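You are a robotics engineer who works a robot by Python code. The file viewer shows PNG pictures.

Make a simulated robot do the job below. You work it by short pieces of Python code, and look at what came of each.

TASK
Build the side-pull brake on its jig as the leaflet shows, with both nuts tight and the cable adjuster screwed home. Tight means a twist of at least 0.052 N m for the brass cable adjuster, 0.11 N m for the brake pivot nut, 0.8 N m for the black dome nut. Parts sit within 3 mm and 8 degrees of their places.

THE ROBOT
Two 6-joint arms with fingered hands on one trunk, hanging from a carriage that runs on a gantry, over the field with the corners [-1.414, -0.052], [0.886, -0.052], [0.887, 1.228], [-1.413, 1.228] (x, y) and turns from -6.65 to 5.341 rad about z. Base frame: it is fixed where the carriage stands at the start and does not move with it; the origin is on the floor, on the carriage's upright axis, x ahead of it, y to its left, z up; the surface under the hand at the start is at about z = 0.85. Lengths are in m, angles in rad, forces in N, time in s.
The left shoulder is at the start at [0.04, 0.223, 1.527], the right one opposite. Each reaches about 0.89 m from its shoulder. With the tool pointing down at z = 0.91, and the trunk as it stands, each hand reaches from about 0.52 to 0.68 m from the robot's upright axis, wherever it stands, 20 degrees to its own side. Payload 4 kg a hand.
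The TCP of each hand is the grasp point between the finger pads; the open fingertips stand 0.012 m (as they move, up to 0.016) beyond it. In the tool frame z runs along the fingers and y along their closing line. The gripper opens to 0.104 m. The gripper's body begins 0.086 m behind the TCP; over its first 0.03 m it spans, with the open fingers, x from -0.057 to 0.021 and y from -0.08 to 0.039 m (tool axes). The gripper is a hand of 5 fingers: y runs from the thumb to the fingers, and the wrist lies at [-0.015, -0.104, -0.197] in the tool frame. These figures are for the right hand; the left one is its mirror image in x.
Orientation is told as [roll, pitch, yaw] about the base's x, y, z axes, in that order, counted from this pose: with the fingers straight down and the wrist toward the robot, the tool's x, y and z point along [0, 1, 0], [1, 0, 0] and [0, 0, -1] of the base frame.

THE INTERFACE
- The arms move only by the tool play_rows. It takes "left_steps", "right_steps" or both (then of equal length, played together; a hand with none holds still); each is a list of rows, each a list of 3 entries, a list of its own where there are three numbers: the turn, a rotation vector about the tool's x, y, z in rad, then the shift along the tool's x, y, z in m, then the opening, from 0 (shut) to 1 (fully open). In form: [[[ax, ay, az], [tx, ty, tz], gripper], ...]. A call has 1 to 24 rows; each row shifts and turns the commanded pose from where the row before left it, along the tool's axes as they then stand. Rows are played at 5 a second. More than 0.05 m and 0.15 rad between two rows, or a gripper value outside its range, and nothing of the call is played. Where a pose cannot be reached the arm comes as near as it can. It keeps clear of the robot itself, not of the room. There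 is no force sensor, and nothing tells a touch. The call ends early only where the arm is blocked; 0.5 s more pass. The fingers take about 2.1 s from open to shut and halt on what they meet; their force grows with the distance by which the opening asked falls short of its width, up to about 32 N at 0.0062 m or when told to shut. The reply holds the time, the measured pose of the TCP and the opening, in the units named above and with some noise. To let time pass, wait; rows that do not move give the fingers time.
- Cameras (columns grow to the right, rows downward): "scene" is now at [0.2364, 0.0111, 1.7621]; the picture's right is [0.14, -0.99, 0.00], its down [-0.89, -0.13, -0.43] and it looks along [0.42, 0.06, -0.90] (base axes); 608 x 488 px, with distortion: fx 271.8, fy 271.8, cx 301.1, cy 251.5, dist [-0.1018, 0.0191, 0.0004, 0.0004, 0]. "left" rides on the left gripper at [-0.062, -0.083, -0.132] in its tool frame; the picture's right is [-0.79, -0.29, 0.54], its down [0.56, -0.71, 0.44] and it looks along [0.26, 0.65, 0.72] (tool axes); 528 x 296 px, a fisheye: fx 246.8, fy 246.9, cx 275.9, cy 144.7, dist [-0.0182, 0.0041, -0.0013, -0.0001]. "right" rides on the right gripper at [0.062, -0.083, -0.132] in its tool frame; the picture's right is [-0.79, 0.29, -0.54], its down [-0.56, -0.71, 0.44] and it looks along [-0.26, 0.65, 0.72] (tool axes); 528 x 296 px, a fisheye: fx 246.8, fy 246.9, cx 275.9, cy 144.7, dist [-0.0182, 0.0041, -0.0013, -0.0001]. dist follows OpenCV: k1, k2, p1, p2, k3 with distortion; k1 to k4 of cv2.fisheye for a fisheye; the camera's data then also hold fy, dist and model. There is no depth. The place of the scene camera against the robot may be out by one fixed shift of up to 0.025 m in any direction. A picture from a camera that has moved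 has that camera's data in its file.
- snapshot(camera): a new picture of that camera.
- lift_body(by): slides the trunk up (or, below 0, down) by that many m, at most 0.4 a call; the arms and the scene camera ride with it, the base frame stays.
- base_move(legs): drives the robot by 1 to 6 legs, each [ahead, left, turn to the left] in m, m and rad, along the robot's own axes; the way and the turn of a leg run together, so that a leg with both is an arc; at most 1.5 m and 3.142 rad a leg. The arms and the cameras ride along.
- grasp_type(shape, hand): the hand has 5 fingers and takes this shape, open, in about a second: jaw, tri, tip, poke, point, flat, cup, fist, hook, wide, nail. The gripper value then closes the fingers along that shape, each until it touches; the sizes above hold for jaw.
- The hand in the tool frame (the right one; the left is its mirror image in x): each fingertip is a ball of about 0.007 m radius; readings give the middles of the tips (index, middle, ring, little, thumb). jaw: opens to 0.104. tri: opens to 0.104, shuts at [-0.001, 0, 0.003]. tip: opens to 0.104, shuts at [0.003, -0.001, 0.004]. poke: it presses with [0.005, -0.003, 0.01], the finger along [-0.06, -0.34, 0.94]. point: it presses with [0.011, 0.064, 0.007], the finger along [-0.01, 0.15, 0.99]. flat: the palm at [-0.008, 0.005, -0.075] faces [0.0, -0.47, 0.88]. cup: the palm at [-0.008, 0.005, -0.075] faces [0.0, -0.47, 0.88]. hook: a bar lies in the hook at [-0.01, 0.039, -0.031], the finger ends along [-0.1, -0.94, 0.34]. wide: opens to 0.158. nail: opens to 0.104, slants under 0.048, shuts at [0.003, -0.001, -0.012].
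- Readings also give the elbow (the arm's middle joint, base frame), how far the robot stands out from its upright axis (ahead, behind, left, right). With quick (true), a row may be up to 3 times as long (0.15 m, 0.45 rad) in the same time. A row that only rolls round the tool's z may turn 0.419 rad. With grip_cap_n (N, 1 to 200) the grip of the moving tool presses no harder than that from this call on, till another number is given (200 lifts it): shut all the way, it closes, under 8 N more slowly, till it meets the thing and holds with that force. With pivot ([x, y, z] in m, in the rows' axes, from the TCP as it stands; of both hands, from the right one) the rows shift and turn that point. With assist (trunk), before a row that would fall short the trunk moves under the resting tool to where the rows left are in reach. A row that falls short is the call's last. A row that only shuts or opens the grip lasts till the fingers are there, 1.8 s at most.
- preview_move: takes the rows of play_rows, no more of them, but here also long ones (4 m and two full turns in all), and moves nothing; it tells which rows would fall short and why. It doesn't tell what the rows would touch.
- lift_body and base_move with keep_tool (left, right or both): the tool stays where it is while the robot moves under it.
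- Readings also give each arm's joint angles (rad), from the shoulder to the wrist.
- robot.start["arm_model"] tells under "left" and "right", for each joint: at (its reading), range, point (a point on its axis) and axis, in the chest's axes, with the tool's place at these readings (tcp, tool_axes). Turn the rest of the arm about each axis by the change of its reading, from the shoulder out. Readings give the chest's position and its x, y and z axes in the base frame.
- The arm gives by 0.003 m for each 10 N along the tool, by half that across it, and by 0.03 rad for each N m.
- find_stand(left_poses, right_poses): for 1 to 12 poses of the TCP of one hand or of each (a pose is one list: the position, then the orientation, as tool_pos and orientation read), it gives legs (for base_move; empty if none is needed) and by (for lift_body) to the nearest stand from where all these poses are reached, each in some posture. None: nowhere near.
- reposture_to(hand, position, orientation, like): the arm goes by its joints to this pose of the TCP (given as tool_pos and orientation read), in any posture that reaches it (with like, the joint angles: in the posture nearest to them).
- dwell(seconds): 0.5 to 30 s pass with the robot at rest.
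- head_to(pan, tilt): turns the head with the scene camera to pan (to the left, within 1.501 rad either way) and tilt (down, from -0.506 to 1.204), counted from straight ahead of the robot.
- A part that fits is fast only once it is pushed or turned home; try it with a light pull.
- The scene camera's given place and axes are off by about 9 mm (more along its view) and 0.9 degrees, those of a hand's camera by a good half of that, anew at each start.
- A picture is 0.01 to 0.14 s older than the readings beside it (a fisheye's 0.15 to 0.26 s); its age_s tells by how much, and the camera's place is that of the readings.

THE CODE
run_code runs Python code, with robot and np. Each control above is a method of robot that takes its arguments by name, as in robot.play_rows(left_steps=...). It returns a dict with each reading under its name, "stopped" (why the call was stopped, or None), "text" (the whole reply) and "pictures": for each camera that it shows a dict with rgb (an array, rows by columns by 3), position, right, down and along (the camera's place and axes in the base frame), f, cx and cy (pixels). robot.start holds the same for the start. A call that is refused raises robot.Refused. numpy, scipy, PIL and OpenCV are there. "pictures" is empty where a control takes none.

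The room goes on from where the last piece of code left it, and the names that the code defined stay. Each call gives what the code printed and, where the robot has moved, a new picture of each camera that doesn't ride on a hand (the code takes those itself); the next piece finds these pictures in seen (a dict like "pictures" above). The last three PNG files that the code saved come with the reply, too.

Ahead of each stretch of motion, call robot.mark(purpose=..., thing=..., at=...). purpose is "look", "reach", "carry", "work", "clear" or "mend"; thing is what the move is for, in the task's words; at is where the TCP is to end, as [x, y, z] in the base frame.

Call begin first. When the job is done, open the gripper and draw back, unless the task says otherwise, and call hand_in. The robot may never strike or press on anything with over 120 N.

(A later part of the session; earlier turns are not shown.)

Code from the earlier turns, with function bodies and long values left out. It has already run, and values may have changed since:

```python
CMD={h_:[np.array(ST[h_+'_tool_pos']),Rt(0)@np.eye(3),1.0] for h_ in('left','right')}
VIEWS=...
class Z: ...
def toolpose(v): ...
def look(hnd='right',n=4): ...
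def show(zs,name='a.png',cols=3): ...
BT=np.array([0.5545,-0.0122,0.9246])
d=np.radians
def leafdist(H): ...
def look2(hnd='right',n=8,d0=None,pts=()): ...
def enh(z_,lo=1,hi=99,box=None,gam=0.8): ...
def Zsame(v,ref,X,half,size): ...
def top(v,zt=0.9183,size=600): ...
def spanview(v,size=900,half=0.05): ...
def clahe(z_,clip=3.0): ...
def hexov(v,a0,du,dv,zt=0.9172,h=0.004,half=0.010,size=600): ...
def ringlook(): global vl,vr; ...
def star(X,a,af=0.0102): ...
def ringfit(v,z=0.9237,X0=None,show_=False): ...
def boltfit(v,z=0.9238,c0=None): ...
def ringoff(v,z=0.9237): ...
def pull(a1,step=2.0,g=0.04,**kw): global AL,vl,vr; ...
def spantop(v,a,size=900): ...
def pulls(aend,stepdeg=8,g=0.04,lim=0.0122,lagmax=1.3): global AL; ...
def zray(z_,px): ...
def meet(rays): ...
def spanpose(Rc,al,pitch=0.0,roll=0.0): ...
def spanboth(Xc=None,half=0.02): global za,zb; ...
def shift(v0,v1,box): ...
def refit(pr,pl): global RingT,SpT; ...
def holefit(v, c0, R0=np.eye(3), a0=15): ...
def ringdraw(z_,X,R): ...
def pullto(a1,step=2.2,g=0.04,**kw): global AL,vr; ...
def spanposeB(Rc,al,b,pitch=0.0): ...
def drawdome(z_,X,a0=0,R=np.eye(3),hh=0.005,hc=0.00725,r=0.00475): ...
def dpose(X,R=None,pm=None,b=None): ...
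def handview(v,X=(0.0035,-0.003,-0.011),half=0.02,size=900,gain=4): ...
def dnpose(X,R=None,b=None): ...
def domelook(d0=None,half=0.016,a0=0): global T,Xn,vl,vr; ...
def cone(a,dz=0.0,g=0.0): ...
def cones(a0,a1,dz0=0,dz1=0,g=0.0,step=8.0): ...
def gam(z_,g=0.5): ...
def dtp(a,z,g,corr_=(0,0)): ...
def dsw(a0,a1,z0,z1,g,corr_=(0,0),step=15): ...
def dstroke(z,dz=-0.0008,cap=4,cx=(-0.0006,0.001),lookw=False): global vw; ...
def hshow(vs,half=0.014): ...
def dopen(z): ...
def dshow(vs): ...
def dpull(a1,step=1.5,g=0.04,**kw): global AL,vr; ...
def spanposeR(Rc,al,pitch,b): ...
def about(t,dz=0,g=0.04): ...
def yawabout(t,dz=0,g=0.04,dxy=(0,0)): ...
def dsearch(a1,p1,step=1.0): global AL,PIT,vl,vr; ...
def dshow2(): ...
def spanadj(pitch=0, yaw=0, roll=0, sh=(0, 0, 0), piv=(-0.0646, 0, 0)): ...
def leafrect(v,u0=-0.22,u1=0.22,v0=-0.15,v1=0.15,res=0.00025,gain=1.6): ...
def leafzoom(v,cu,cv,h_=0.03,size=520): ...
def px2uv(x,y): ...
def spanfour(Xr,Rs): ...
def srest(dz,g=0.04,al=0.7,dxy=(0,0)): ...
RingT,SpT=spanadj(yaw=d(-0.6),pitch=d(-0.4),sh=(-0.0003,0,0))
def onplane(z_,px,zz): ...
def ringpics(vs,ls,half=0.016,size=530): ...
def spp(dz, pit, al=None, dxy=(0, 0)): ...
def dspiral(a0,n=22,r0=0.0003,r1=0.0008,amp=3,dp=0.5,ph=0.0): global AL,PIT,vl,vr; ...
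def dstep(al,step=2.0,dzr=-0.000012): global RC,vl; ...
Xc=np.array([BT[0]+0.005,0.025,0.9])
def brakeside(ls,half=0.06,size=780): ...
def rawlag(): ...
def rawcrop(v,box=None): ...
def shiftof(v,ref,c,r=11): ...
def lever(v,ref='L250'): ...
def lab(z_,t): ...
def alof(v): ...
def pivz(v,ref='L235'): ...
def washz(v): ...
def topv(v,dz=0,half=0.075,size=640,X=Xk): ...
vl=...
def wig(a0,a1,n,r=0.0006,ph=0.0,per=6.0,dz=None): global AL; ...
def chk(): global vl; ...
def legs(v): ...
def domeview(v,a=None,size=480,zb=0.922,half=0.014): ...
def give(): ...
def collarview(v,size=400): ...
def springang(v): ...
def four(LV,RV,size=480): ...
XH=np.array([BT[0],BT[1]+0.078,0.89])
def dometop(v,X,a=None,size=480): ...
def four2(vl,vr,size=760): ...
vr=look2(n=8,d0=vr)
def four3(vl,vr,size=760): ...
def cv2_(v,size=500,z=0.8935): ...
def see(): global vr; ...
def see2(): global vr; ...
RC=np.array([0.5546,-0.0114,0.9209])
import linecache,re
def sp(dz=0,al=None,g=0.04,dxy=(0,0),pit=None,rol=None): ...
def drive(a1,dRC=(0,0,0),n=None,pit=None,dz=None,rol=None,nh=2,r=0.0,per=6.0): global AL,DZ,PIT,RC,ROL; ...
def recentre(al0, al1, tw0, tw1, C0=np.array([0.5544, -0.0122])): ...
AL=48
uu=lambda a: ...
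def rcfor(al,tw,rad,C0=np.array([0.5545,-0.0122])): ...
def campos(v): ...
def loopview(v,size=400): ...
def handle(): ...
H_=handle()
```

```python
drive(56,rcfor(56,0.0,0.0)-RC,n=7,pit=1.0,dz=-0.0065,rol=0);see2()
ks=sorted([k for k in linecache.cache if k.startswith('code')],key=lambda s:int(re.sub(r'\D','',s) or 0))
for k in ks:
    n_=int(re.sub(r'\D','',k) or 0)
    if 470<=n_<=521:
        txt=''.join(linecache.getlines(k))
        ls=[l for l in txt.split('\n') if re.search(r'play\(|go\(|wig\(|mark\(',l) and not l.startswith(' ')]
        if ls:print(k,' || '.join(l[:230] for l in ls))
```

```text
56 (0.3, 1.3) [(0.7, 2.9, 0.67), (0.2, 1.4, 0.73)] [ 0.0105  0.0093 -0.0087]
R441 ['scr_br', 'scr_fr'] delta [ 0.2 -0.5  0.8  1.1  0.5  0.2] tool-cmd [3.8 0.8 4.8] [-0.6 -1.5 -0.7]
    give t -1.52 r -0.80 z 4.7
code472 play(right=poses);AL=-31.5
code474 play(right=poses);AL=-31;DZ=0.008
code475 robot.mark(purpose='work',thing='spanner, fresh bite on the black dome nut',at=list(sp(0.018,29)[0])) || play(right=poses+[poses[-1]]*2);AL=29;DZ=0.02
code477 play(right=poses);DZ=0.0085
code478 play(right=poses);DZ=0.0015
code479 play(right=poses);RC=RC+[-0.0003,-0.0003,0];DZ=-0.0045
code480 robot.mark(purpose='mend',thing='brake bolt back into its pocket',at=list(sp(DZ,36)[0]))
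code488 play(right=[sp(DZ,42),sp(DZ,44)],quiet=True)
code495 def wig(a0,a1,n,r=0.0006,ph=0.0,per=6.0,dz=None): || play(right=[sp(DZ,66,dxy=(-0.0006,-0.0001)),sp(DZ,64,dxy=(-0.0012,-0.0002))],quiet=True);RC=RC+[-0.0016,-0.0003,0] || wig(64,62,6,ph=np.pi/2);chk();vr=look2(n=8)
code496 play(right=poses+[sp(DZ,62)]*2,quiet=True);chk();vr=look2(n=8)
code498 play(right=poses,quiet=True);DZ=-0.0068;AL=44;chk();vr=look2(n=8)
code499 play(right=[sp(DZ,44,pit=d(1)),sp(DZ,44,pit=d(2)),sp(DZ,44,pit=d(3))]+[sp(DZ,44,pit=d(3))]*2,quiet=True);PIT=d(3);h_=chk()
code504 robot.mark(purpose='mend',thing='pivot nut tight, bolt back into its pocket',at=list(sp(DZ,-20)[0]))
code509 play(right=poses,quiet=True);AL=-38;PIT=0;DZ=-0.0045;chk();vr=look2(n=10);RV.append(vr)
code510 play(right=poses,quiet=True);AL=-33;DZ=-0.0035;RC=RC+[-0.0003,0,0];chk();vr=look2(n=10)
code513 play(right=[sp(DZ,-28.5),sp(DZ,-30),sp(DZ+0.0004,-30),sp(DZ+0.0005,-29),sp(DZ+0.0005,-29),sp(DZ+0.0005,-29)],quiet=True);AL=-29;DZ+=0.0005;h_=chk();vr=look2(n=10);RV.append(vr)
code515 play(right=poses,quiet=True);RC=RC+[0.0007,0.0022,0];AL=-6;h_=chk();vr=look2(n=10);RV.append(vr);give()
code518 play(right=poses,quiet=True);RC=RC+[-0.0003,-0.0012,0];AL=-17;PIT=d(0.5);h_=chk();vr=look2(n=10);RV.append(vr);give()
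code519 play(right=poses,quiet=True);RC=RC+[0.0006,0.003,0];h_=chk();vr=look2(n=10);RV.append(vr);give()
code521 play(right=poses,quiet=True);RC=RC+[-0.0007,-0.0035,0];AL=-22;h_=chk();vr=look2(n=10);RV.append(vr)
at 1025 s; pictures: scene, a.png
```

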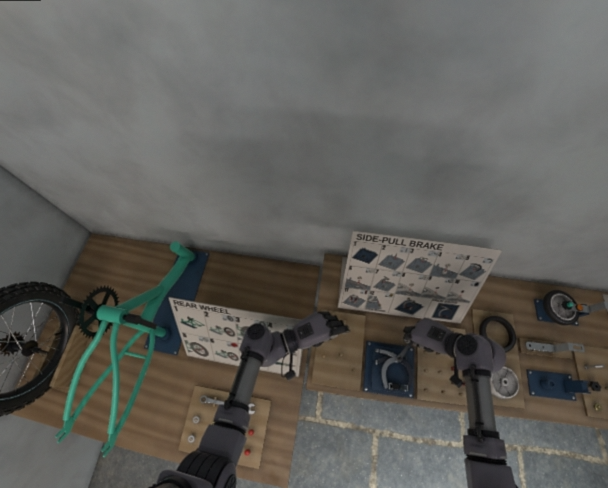

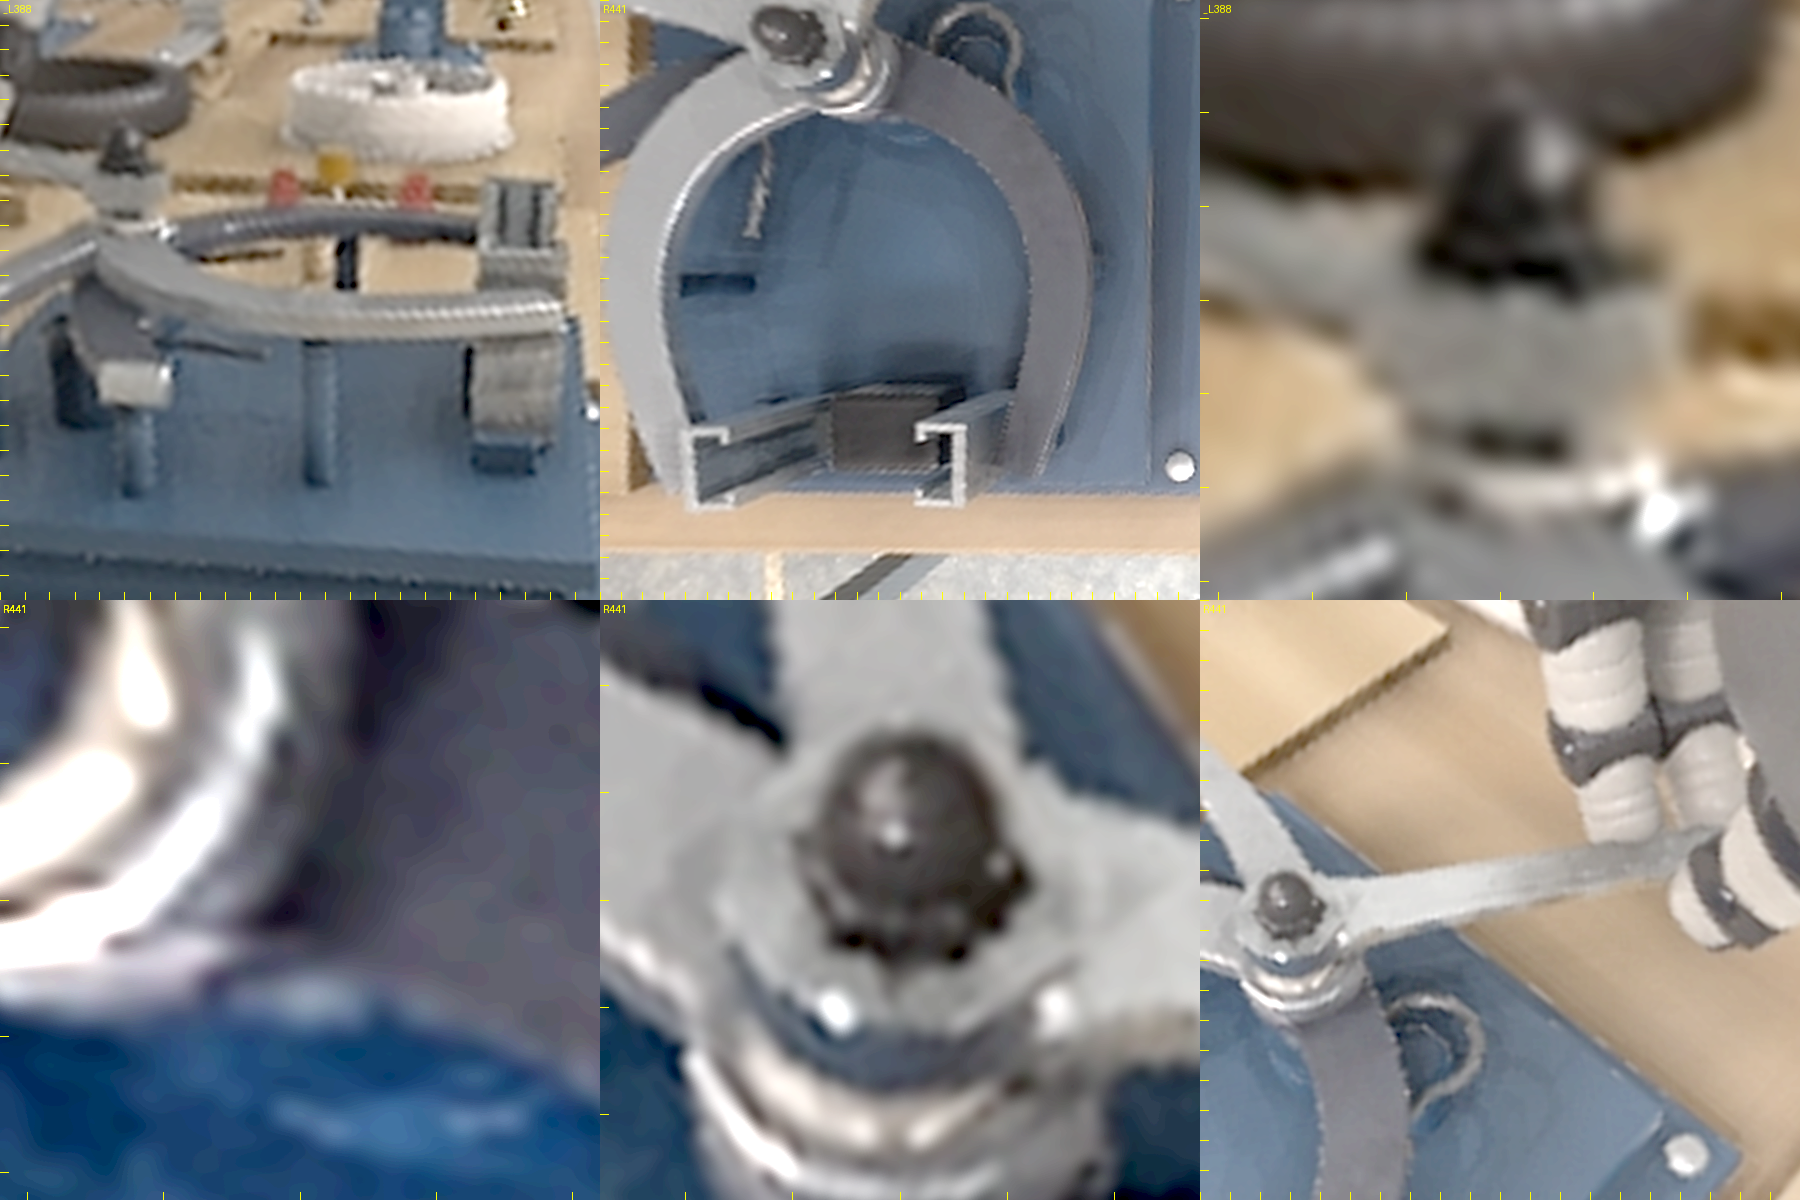

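```python
XQ=np.array([BT[0]+0.0215,BT[1]-0.0045,0.896])
vx=look('left',24)
show([enh(Zsame(v,'L140',XQ,0.018,480),0.5,92,gam=0.7) for v in ['L235','L250','L363','L364','L370','L376','L380','L383','L384','L385','L387',vx]],cols=4)
```

```text
at 1025 s; pictures: a.png
```

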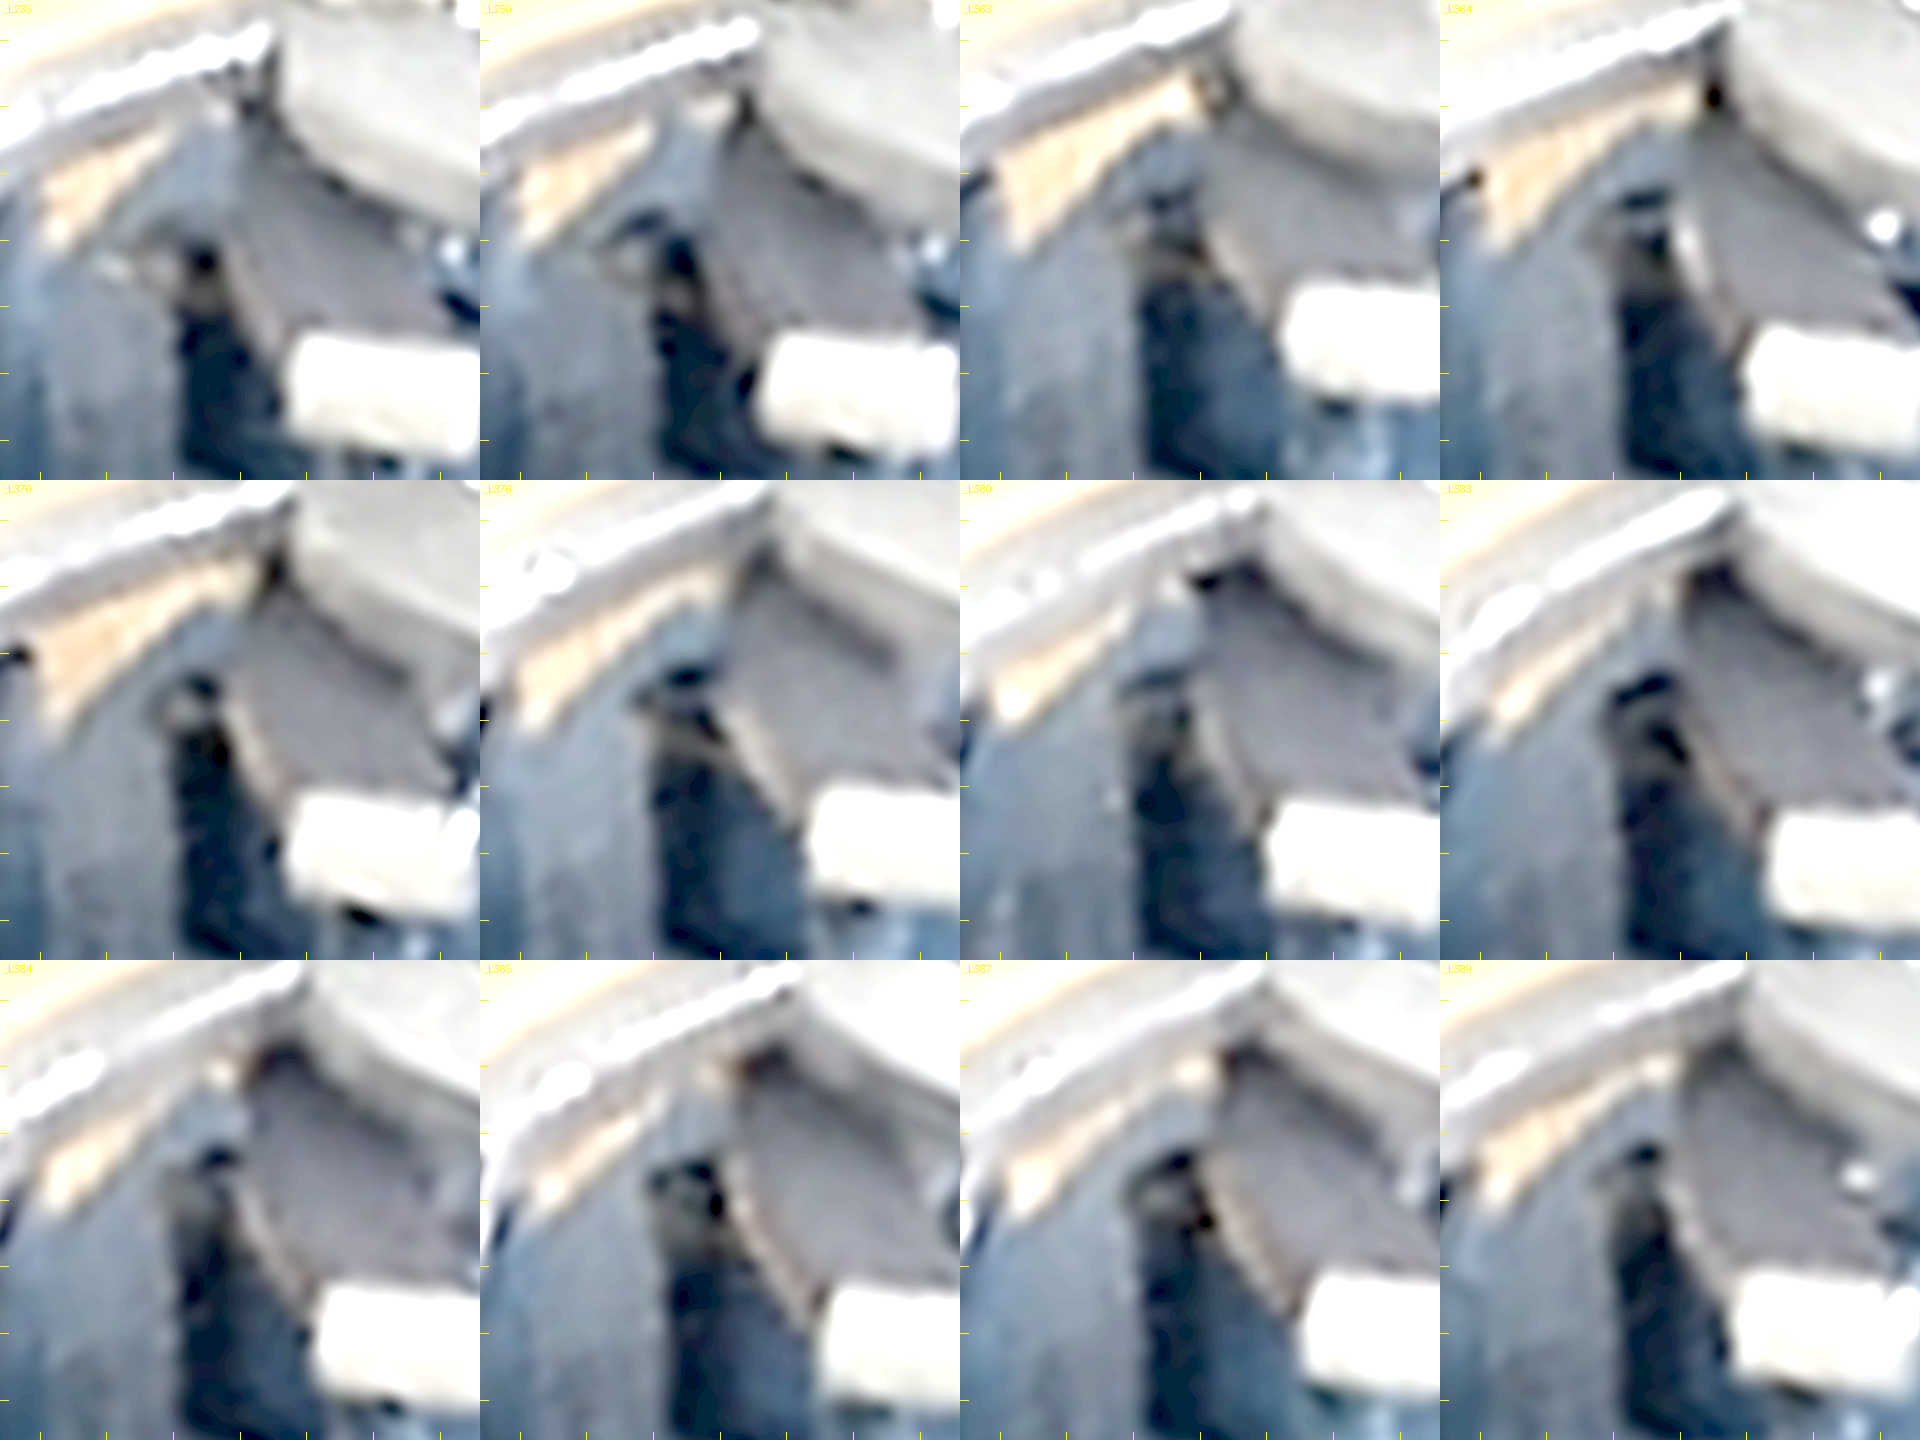

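```python
def alof(v):
    p=VIEWS[v][1];Rs=p['cmd'][1]@SpT;return np.degrees(np.arctan2(Rs[1,0],Rs[0,0]))
vs=['L%d'%i for i in range(305,353)]
zs=[gam(Zsame(v,'L140',Xc,0.06,330),0.7) for v in vs if v in VIEWS]
show(zs[:24],cols=6);show(zs[24:],name='b.png',cols=6)
print([(v,lever(v)) for v in vs])
print([(v,round(alof(v))) for v in ['R%d'%i for i in range(365,415)]])
```

```text
[('L305', (-3.8, -0.2)), ('L306', (-3.6, -0.2)), ('L307', (-2.5, -0.2)), ('L308', (-0.6, -0.3)), ('L309', (0.8, -0.4)), ('L310', (0.6, -0.1)), ('L311', (0.0, 2.9)), ('L312', (3.2, 0.5)), ('L313', (3.0, 0.2)), ('L314', (3.0, 0.1)), ('L315', (3.1, 0.5)), ('L316', (3.1, -0.4)), ('L317', (2.6, 0.0)), ('L318', (2.8, -0.3)), ('L319', (2.3, -0.3)), ('L320', (2.6, -0.5)), ('L321', (2.9, -0.9)), ('L322', (2.9, -1.2)), ('L323', (2.9, 1.5)), ('L324', (2.5, 3.4)), ('L325', (-3.0, 1.5)), ('L326', (-3.5, 2.3)), ('L327', (-4.3, 2.8)), ('L328', (-4.5, 2.9)), ('L329', (-4.2, 3.8)), ('L330', (-4.2, 3.6)), ('L331', (-4.2, 3.4)), ('L332', (-3.9, 2.9)), ('L333', (-3.9, 2.6)), ('L334', (-3.7, 2.7)), ('L335', (-3.3, 2.6)), ('L336', (-3.2, 2.9)), ('L337', (-3.2, 2.8)), ('L338', (-3.3, 1.9)), ('L339', (-3.4, 1.8)), ('L340', (-3.4, 1.4)), ('L341', (-3.2, 0.4)), ('L342', (-3.3, 0.2)), ('L343', (-3.2, 0.1)), ('L344', (-3.2, -0.3)), ('L345', (-3.0, -0.4)), ('L346', (-3.3, -0.5)), ('L347', (-1.9, 1.3)), ('L348', (1.3, 1.1)), ('L349', (1.7, 1.0)), ('L350', (2.4, 0.5)), ('L351', (3.1, 0.5)), ('L352', (3.6, 0.9))]
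[('R365', -35), ('R366', -31), ('R367', -31), ('R368', 29), ('R369', 28), ('R370', 28), ('R371', 28), ('R372', 36), ('R373', 42), ('R374', 45), ('R375', 40), ('R376', 49), ('R377', 68), ('R378', 62), ('R379', 62), ('R380', 44), ('R381', 35), ('R382', 31), ('R383', 28), ('R384', 25), ('R385', 22), ('R386', 19), ('R387', 14), ('R388', 9), ('R389', 4), ('R390', -1), ('R391', -9), ('R392', -17), ('R393', -24), ('R394', -30), ('R395', -35), ('R396', -39), ('R397', -43), ('R398', -46), ('R399', -38), ('R400', -33), ('R401', -31), ('R402', -29), ('R403', -27), ('R404', -29), ('R405', -19), ('R406', -14), ('R407', -9), ('R408', -6), ('R409', -3), ('R410', 0), ('R411', -17), ('R412', -17), ('R413', -22), ('R414', -24)]
at 1025 s; pictures: a.png, b.png
```

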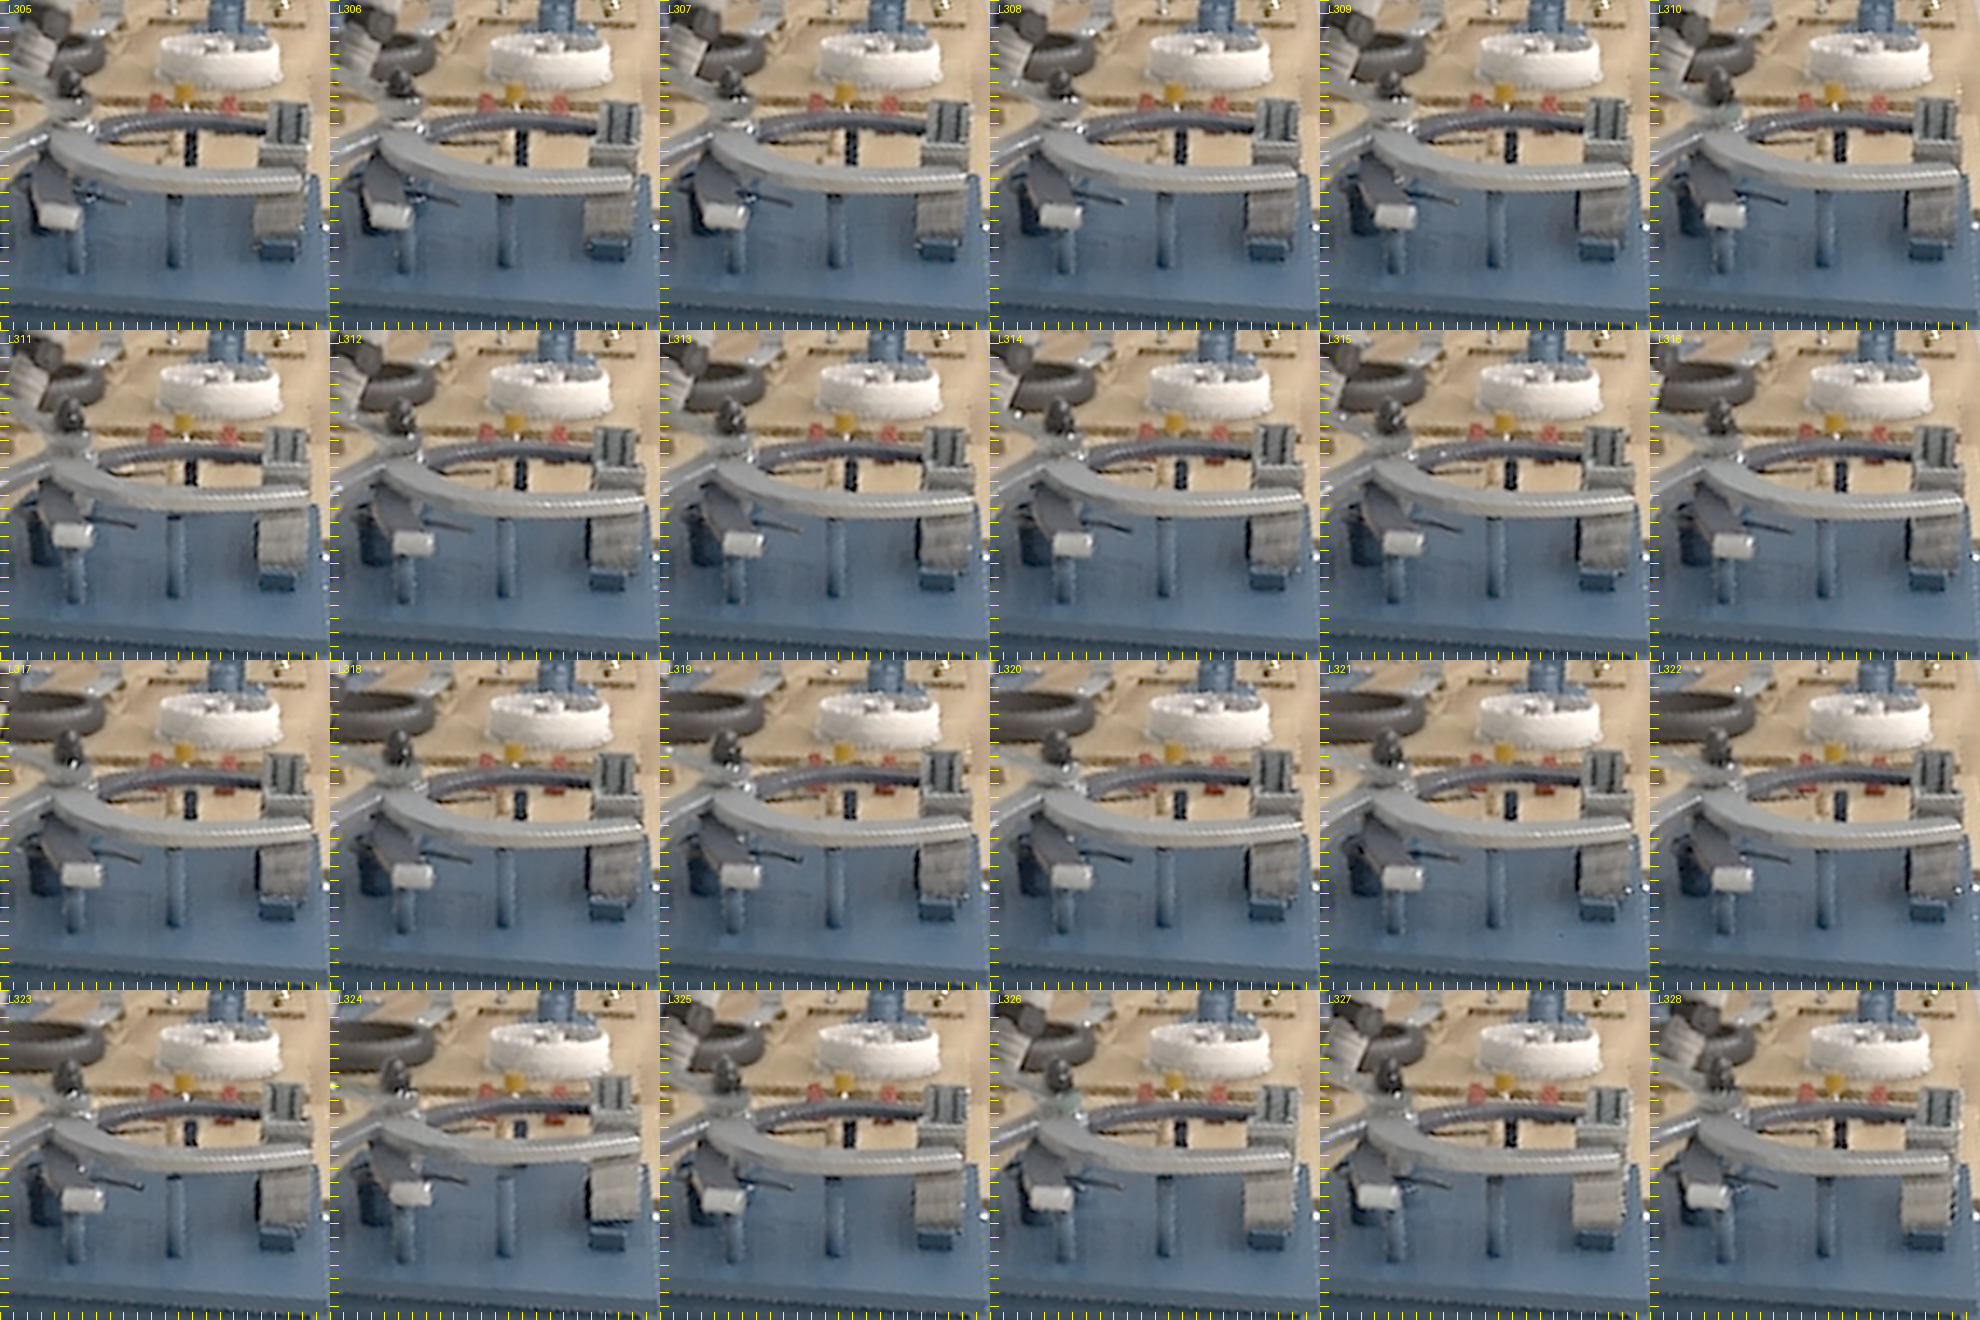

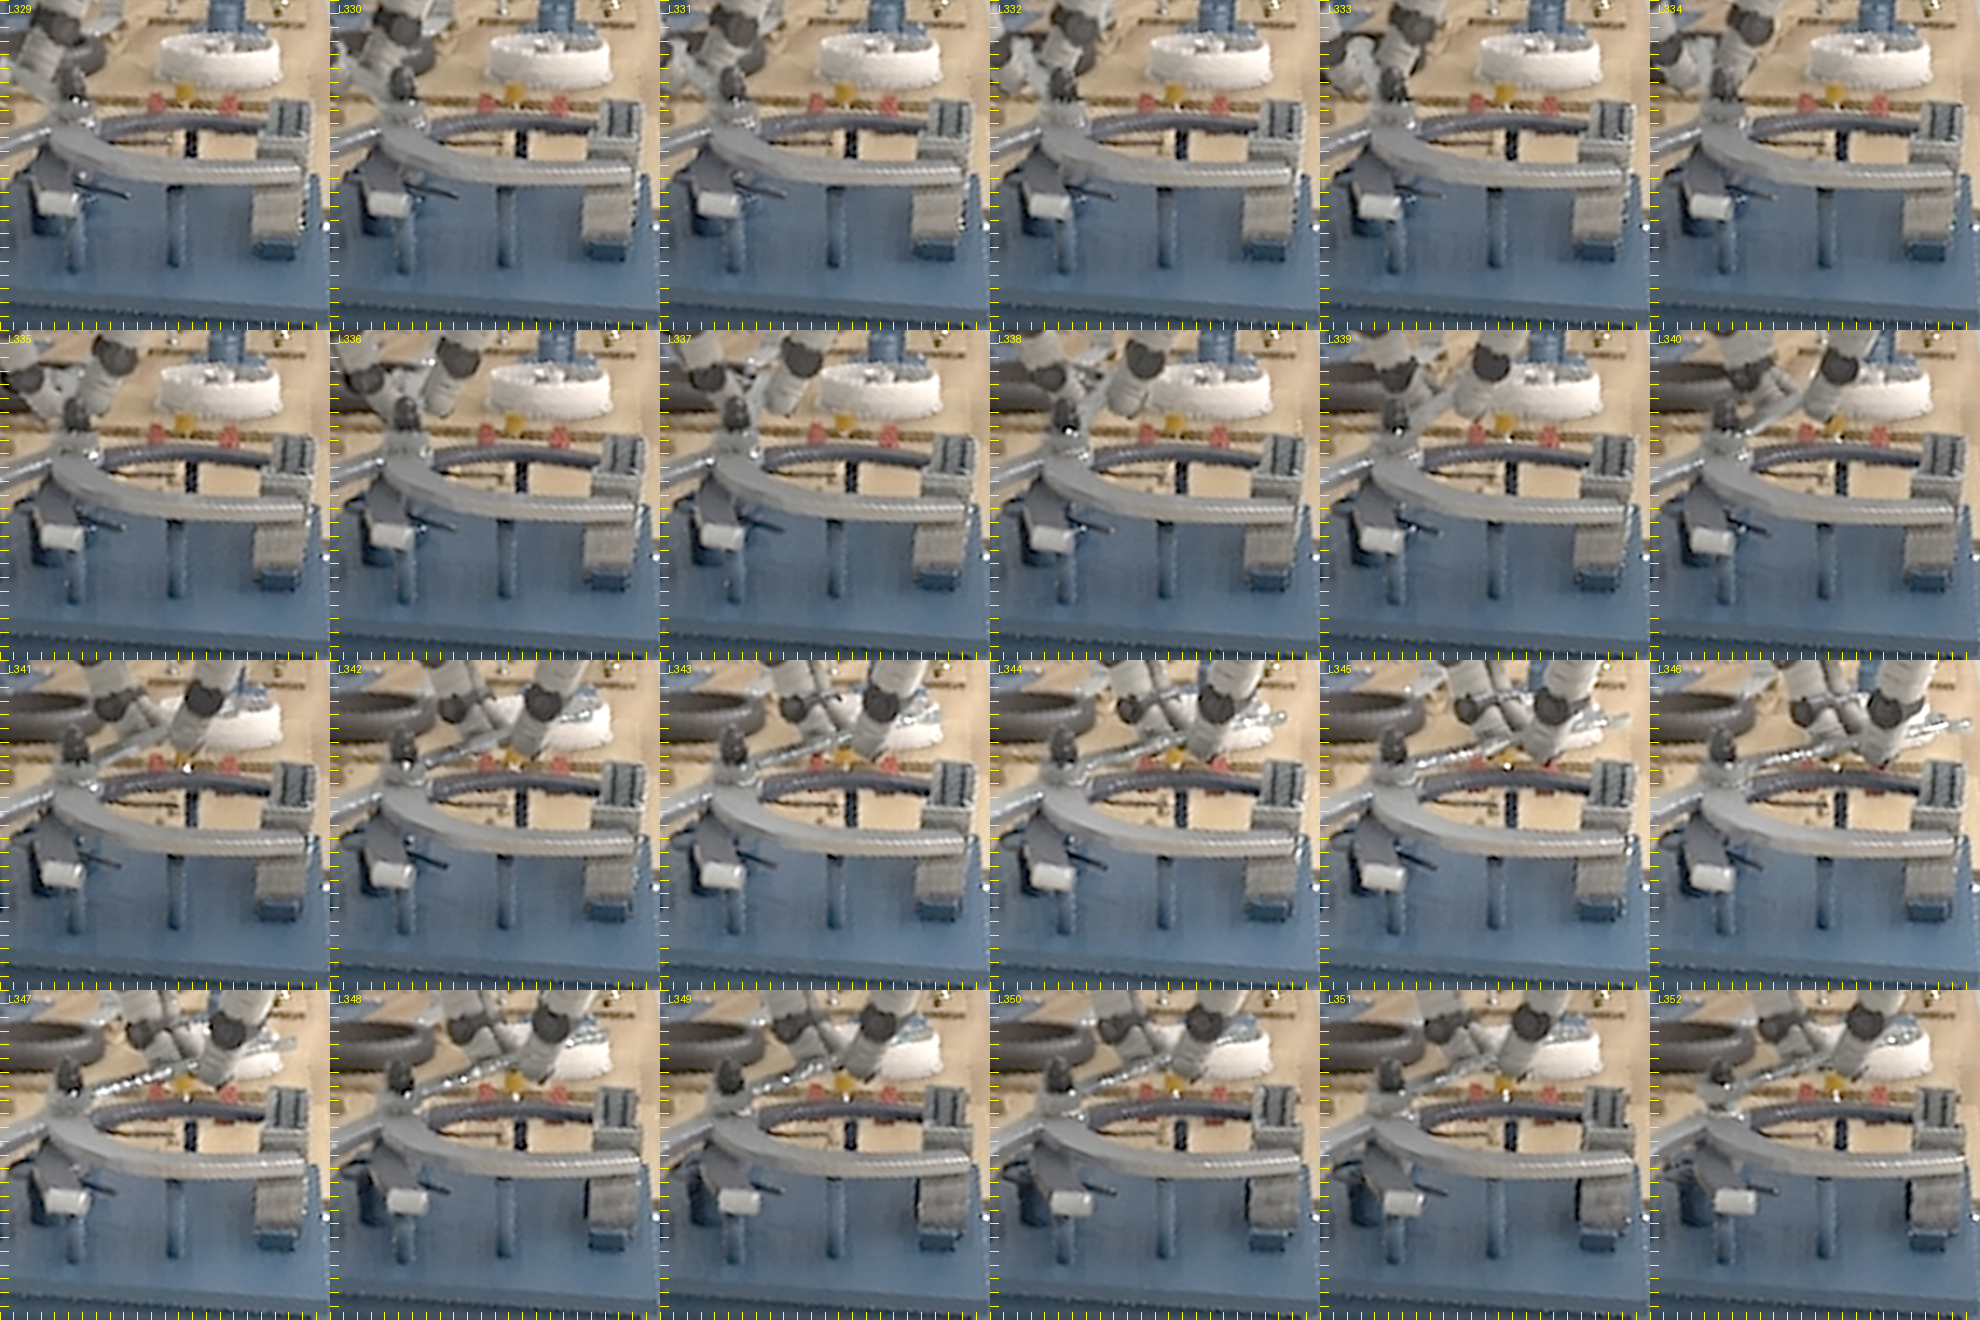

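```python
def er():
    pp,RR=toolpose(vr);e=(pp-CMD['right'][0])*1000;t=np.array([-np.sin(d(AL)),np.cos(d(AL))]);H_=handle()
    print('   t %.1f r %.1f z %.1f  handle angle %.1f'%(e[:2]@t,e[:2]@uu(AL)[:2],e[2],np.degrees(np.arctan2(-0.013-H_[1],0.556-H_[0]))))
def see3():
    global vr
    chk();vr=look2(n=8);er();show([gam(Zsame(vl,'L140',Xc,0.06,600),0.7),gam(Z(vr,XH+[0,-0.03,0],0.07,'top',600),0.7),enh(Zsame(vl,'L140',BT+[0,0,-0.002],0.016,600),0.5,99.5),loopview(vr,600),domeview(vr,None,600),gam(Z(vr,(RC+CMD['right'][0])/2,0.05,'side',600),0.6)],cols=3)
drive(64,rcfor(64,0.010,0.0025)-RC,n=5,nh=0,pit=1.0,dz=-0.0065,rol=-2)
drive(77,rcfor(77,0.010,0.0032)-RC,n=8);see3()
```

```text
77 (4.1, 1.6) [(2.5, 4.3, 0.67), (0.5, 2.6, 0.5)] [ 0.0122  0.0078 -0.01  ]
R442 ['scr_br', 'scr_fr'] delta [ 0.3 -0.2  0.4  0.5  0.8 -0.3] tool-cmd [ 1.5 -0.6  5.6] [-4.5  1.7  0.3]
   t -1.6 r -0.3 z 5.6  handle angle 65.4
at 1029 s; pictures: scene, a.png
```

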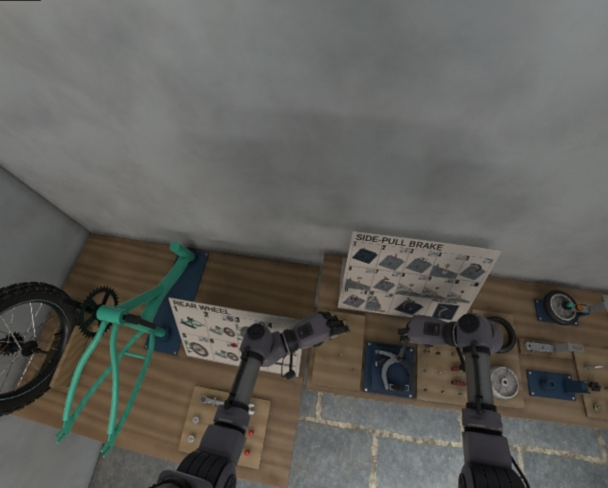

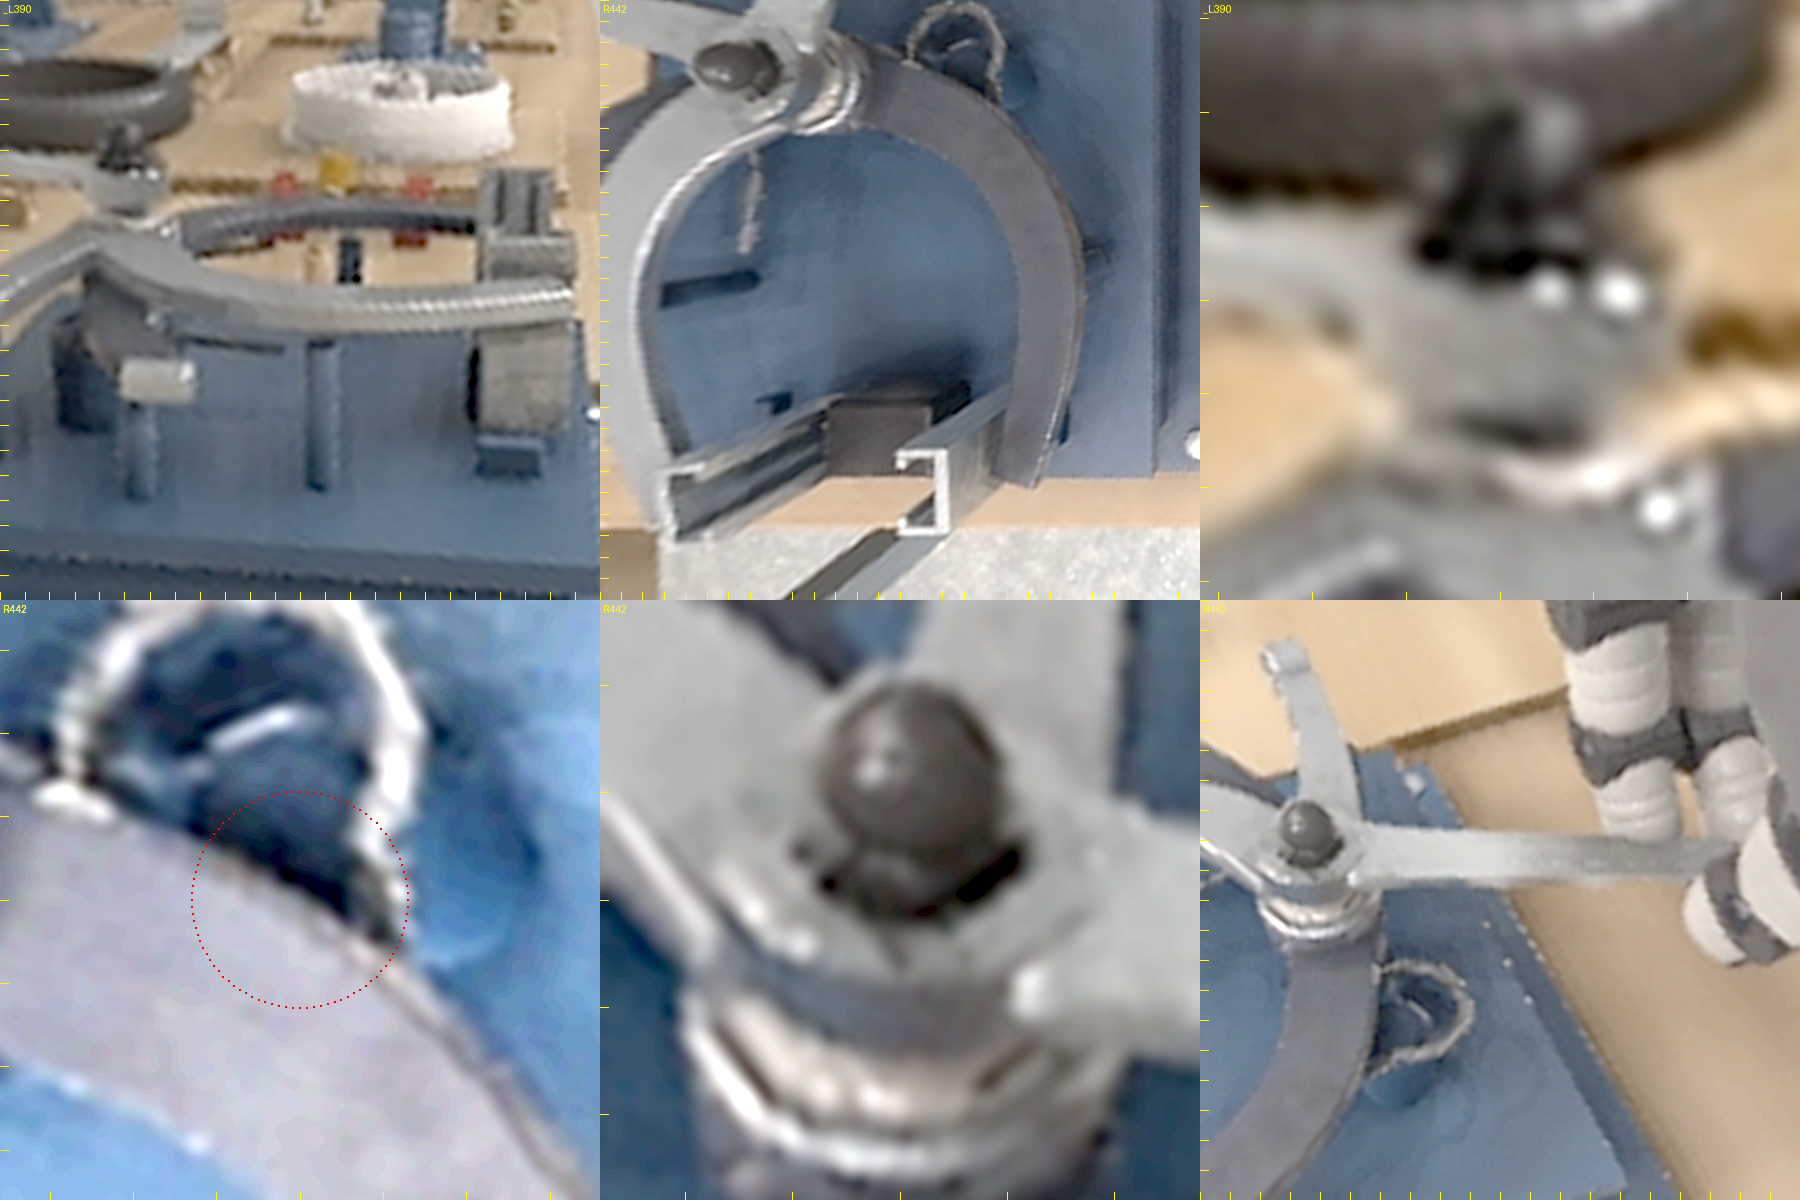

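```python
drive(63,rcfor(63,0.001,0.0008)-RC,n=6,nh=0,pit=1.5,rol=0)
drive(63,(0,0,0),n=8,r=0.0009,per=4.0,pit=2.5,dz=-0.0072);see3()
```

```text
63 (3.6, 3.2) [(3.0, 4.0, 0.63), (0.8, 2.7, 0.6)] [ 0.0121  0.0078 -0.0099]
R443 ['scr_br', 'scr_fr'] delta [-0.1  0.4  0.1 -0.8 -0.3 -0.9] tool-cmd [3.6 0.6 4.2] [-0.  -1.5  3.7]
   t -3.0 r 2.2 z 4.2  handle angle 60.8
at 1033 s; pictures: scene, a.png
```

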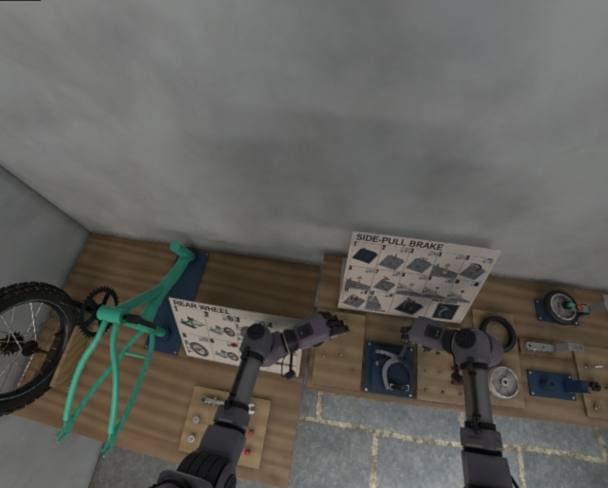

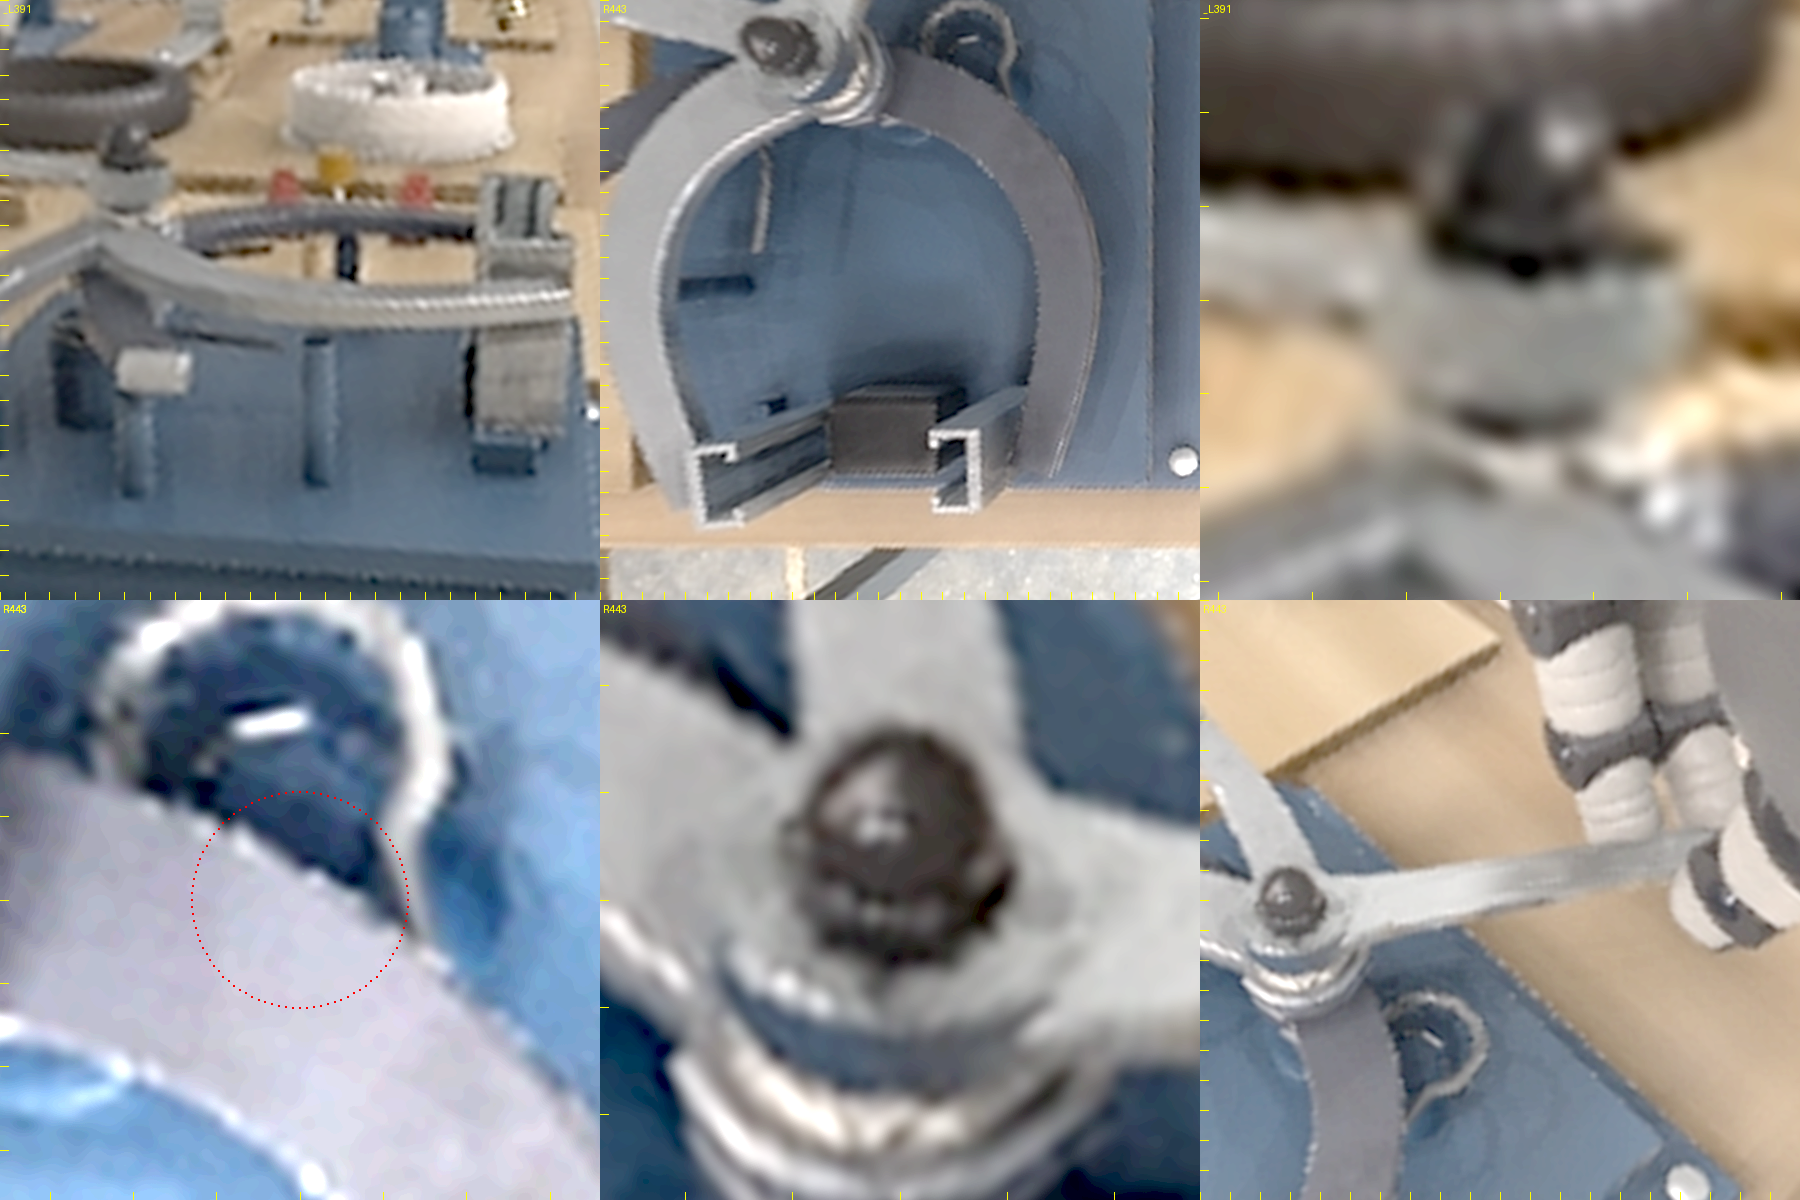

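```python
drive(60,rcfor(60,0.0,0.0008)-RC,n=8,r=0.0006,per=4.0,pit=4.0,dz=-0.003);see3()
```

```text
60 (3.3, 1.7) [(3.0, 4.2, 0.59), (0.9, 2.3, 0.6)] [ 0.0111  0.0078 -0.0099]
R444 ['scr_br', 'scr_fr'] delta [ 0.3 -0.4  0.3  0.9  0.7  0.1] tool-cmd [4.4 1.2 3.9] [-2.9 -0.1  2.9]
   t -3.2 r 3.2 z 3.9  handle angle 58.9
at 1035 s; pictures: scene, a.png
```

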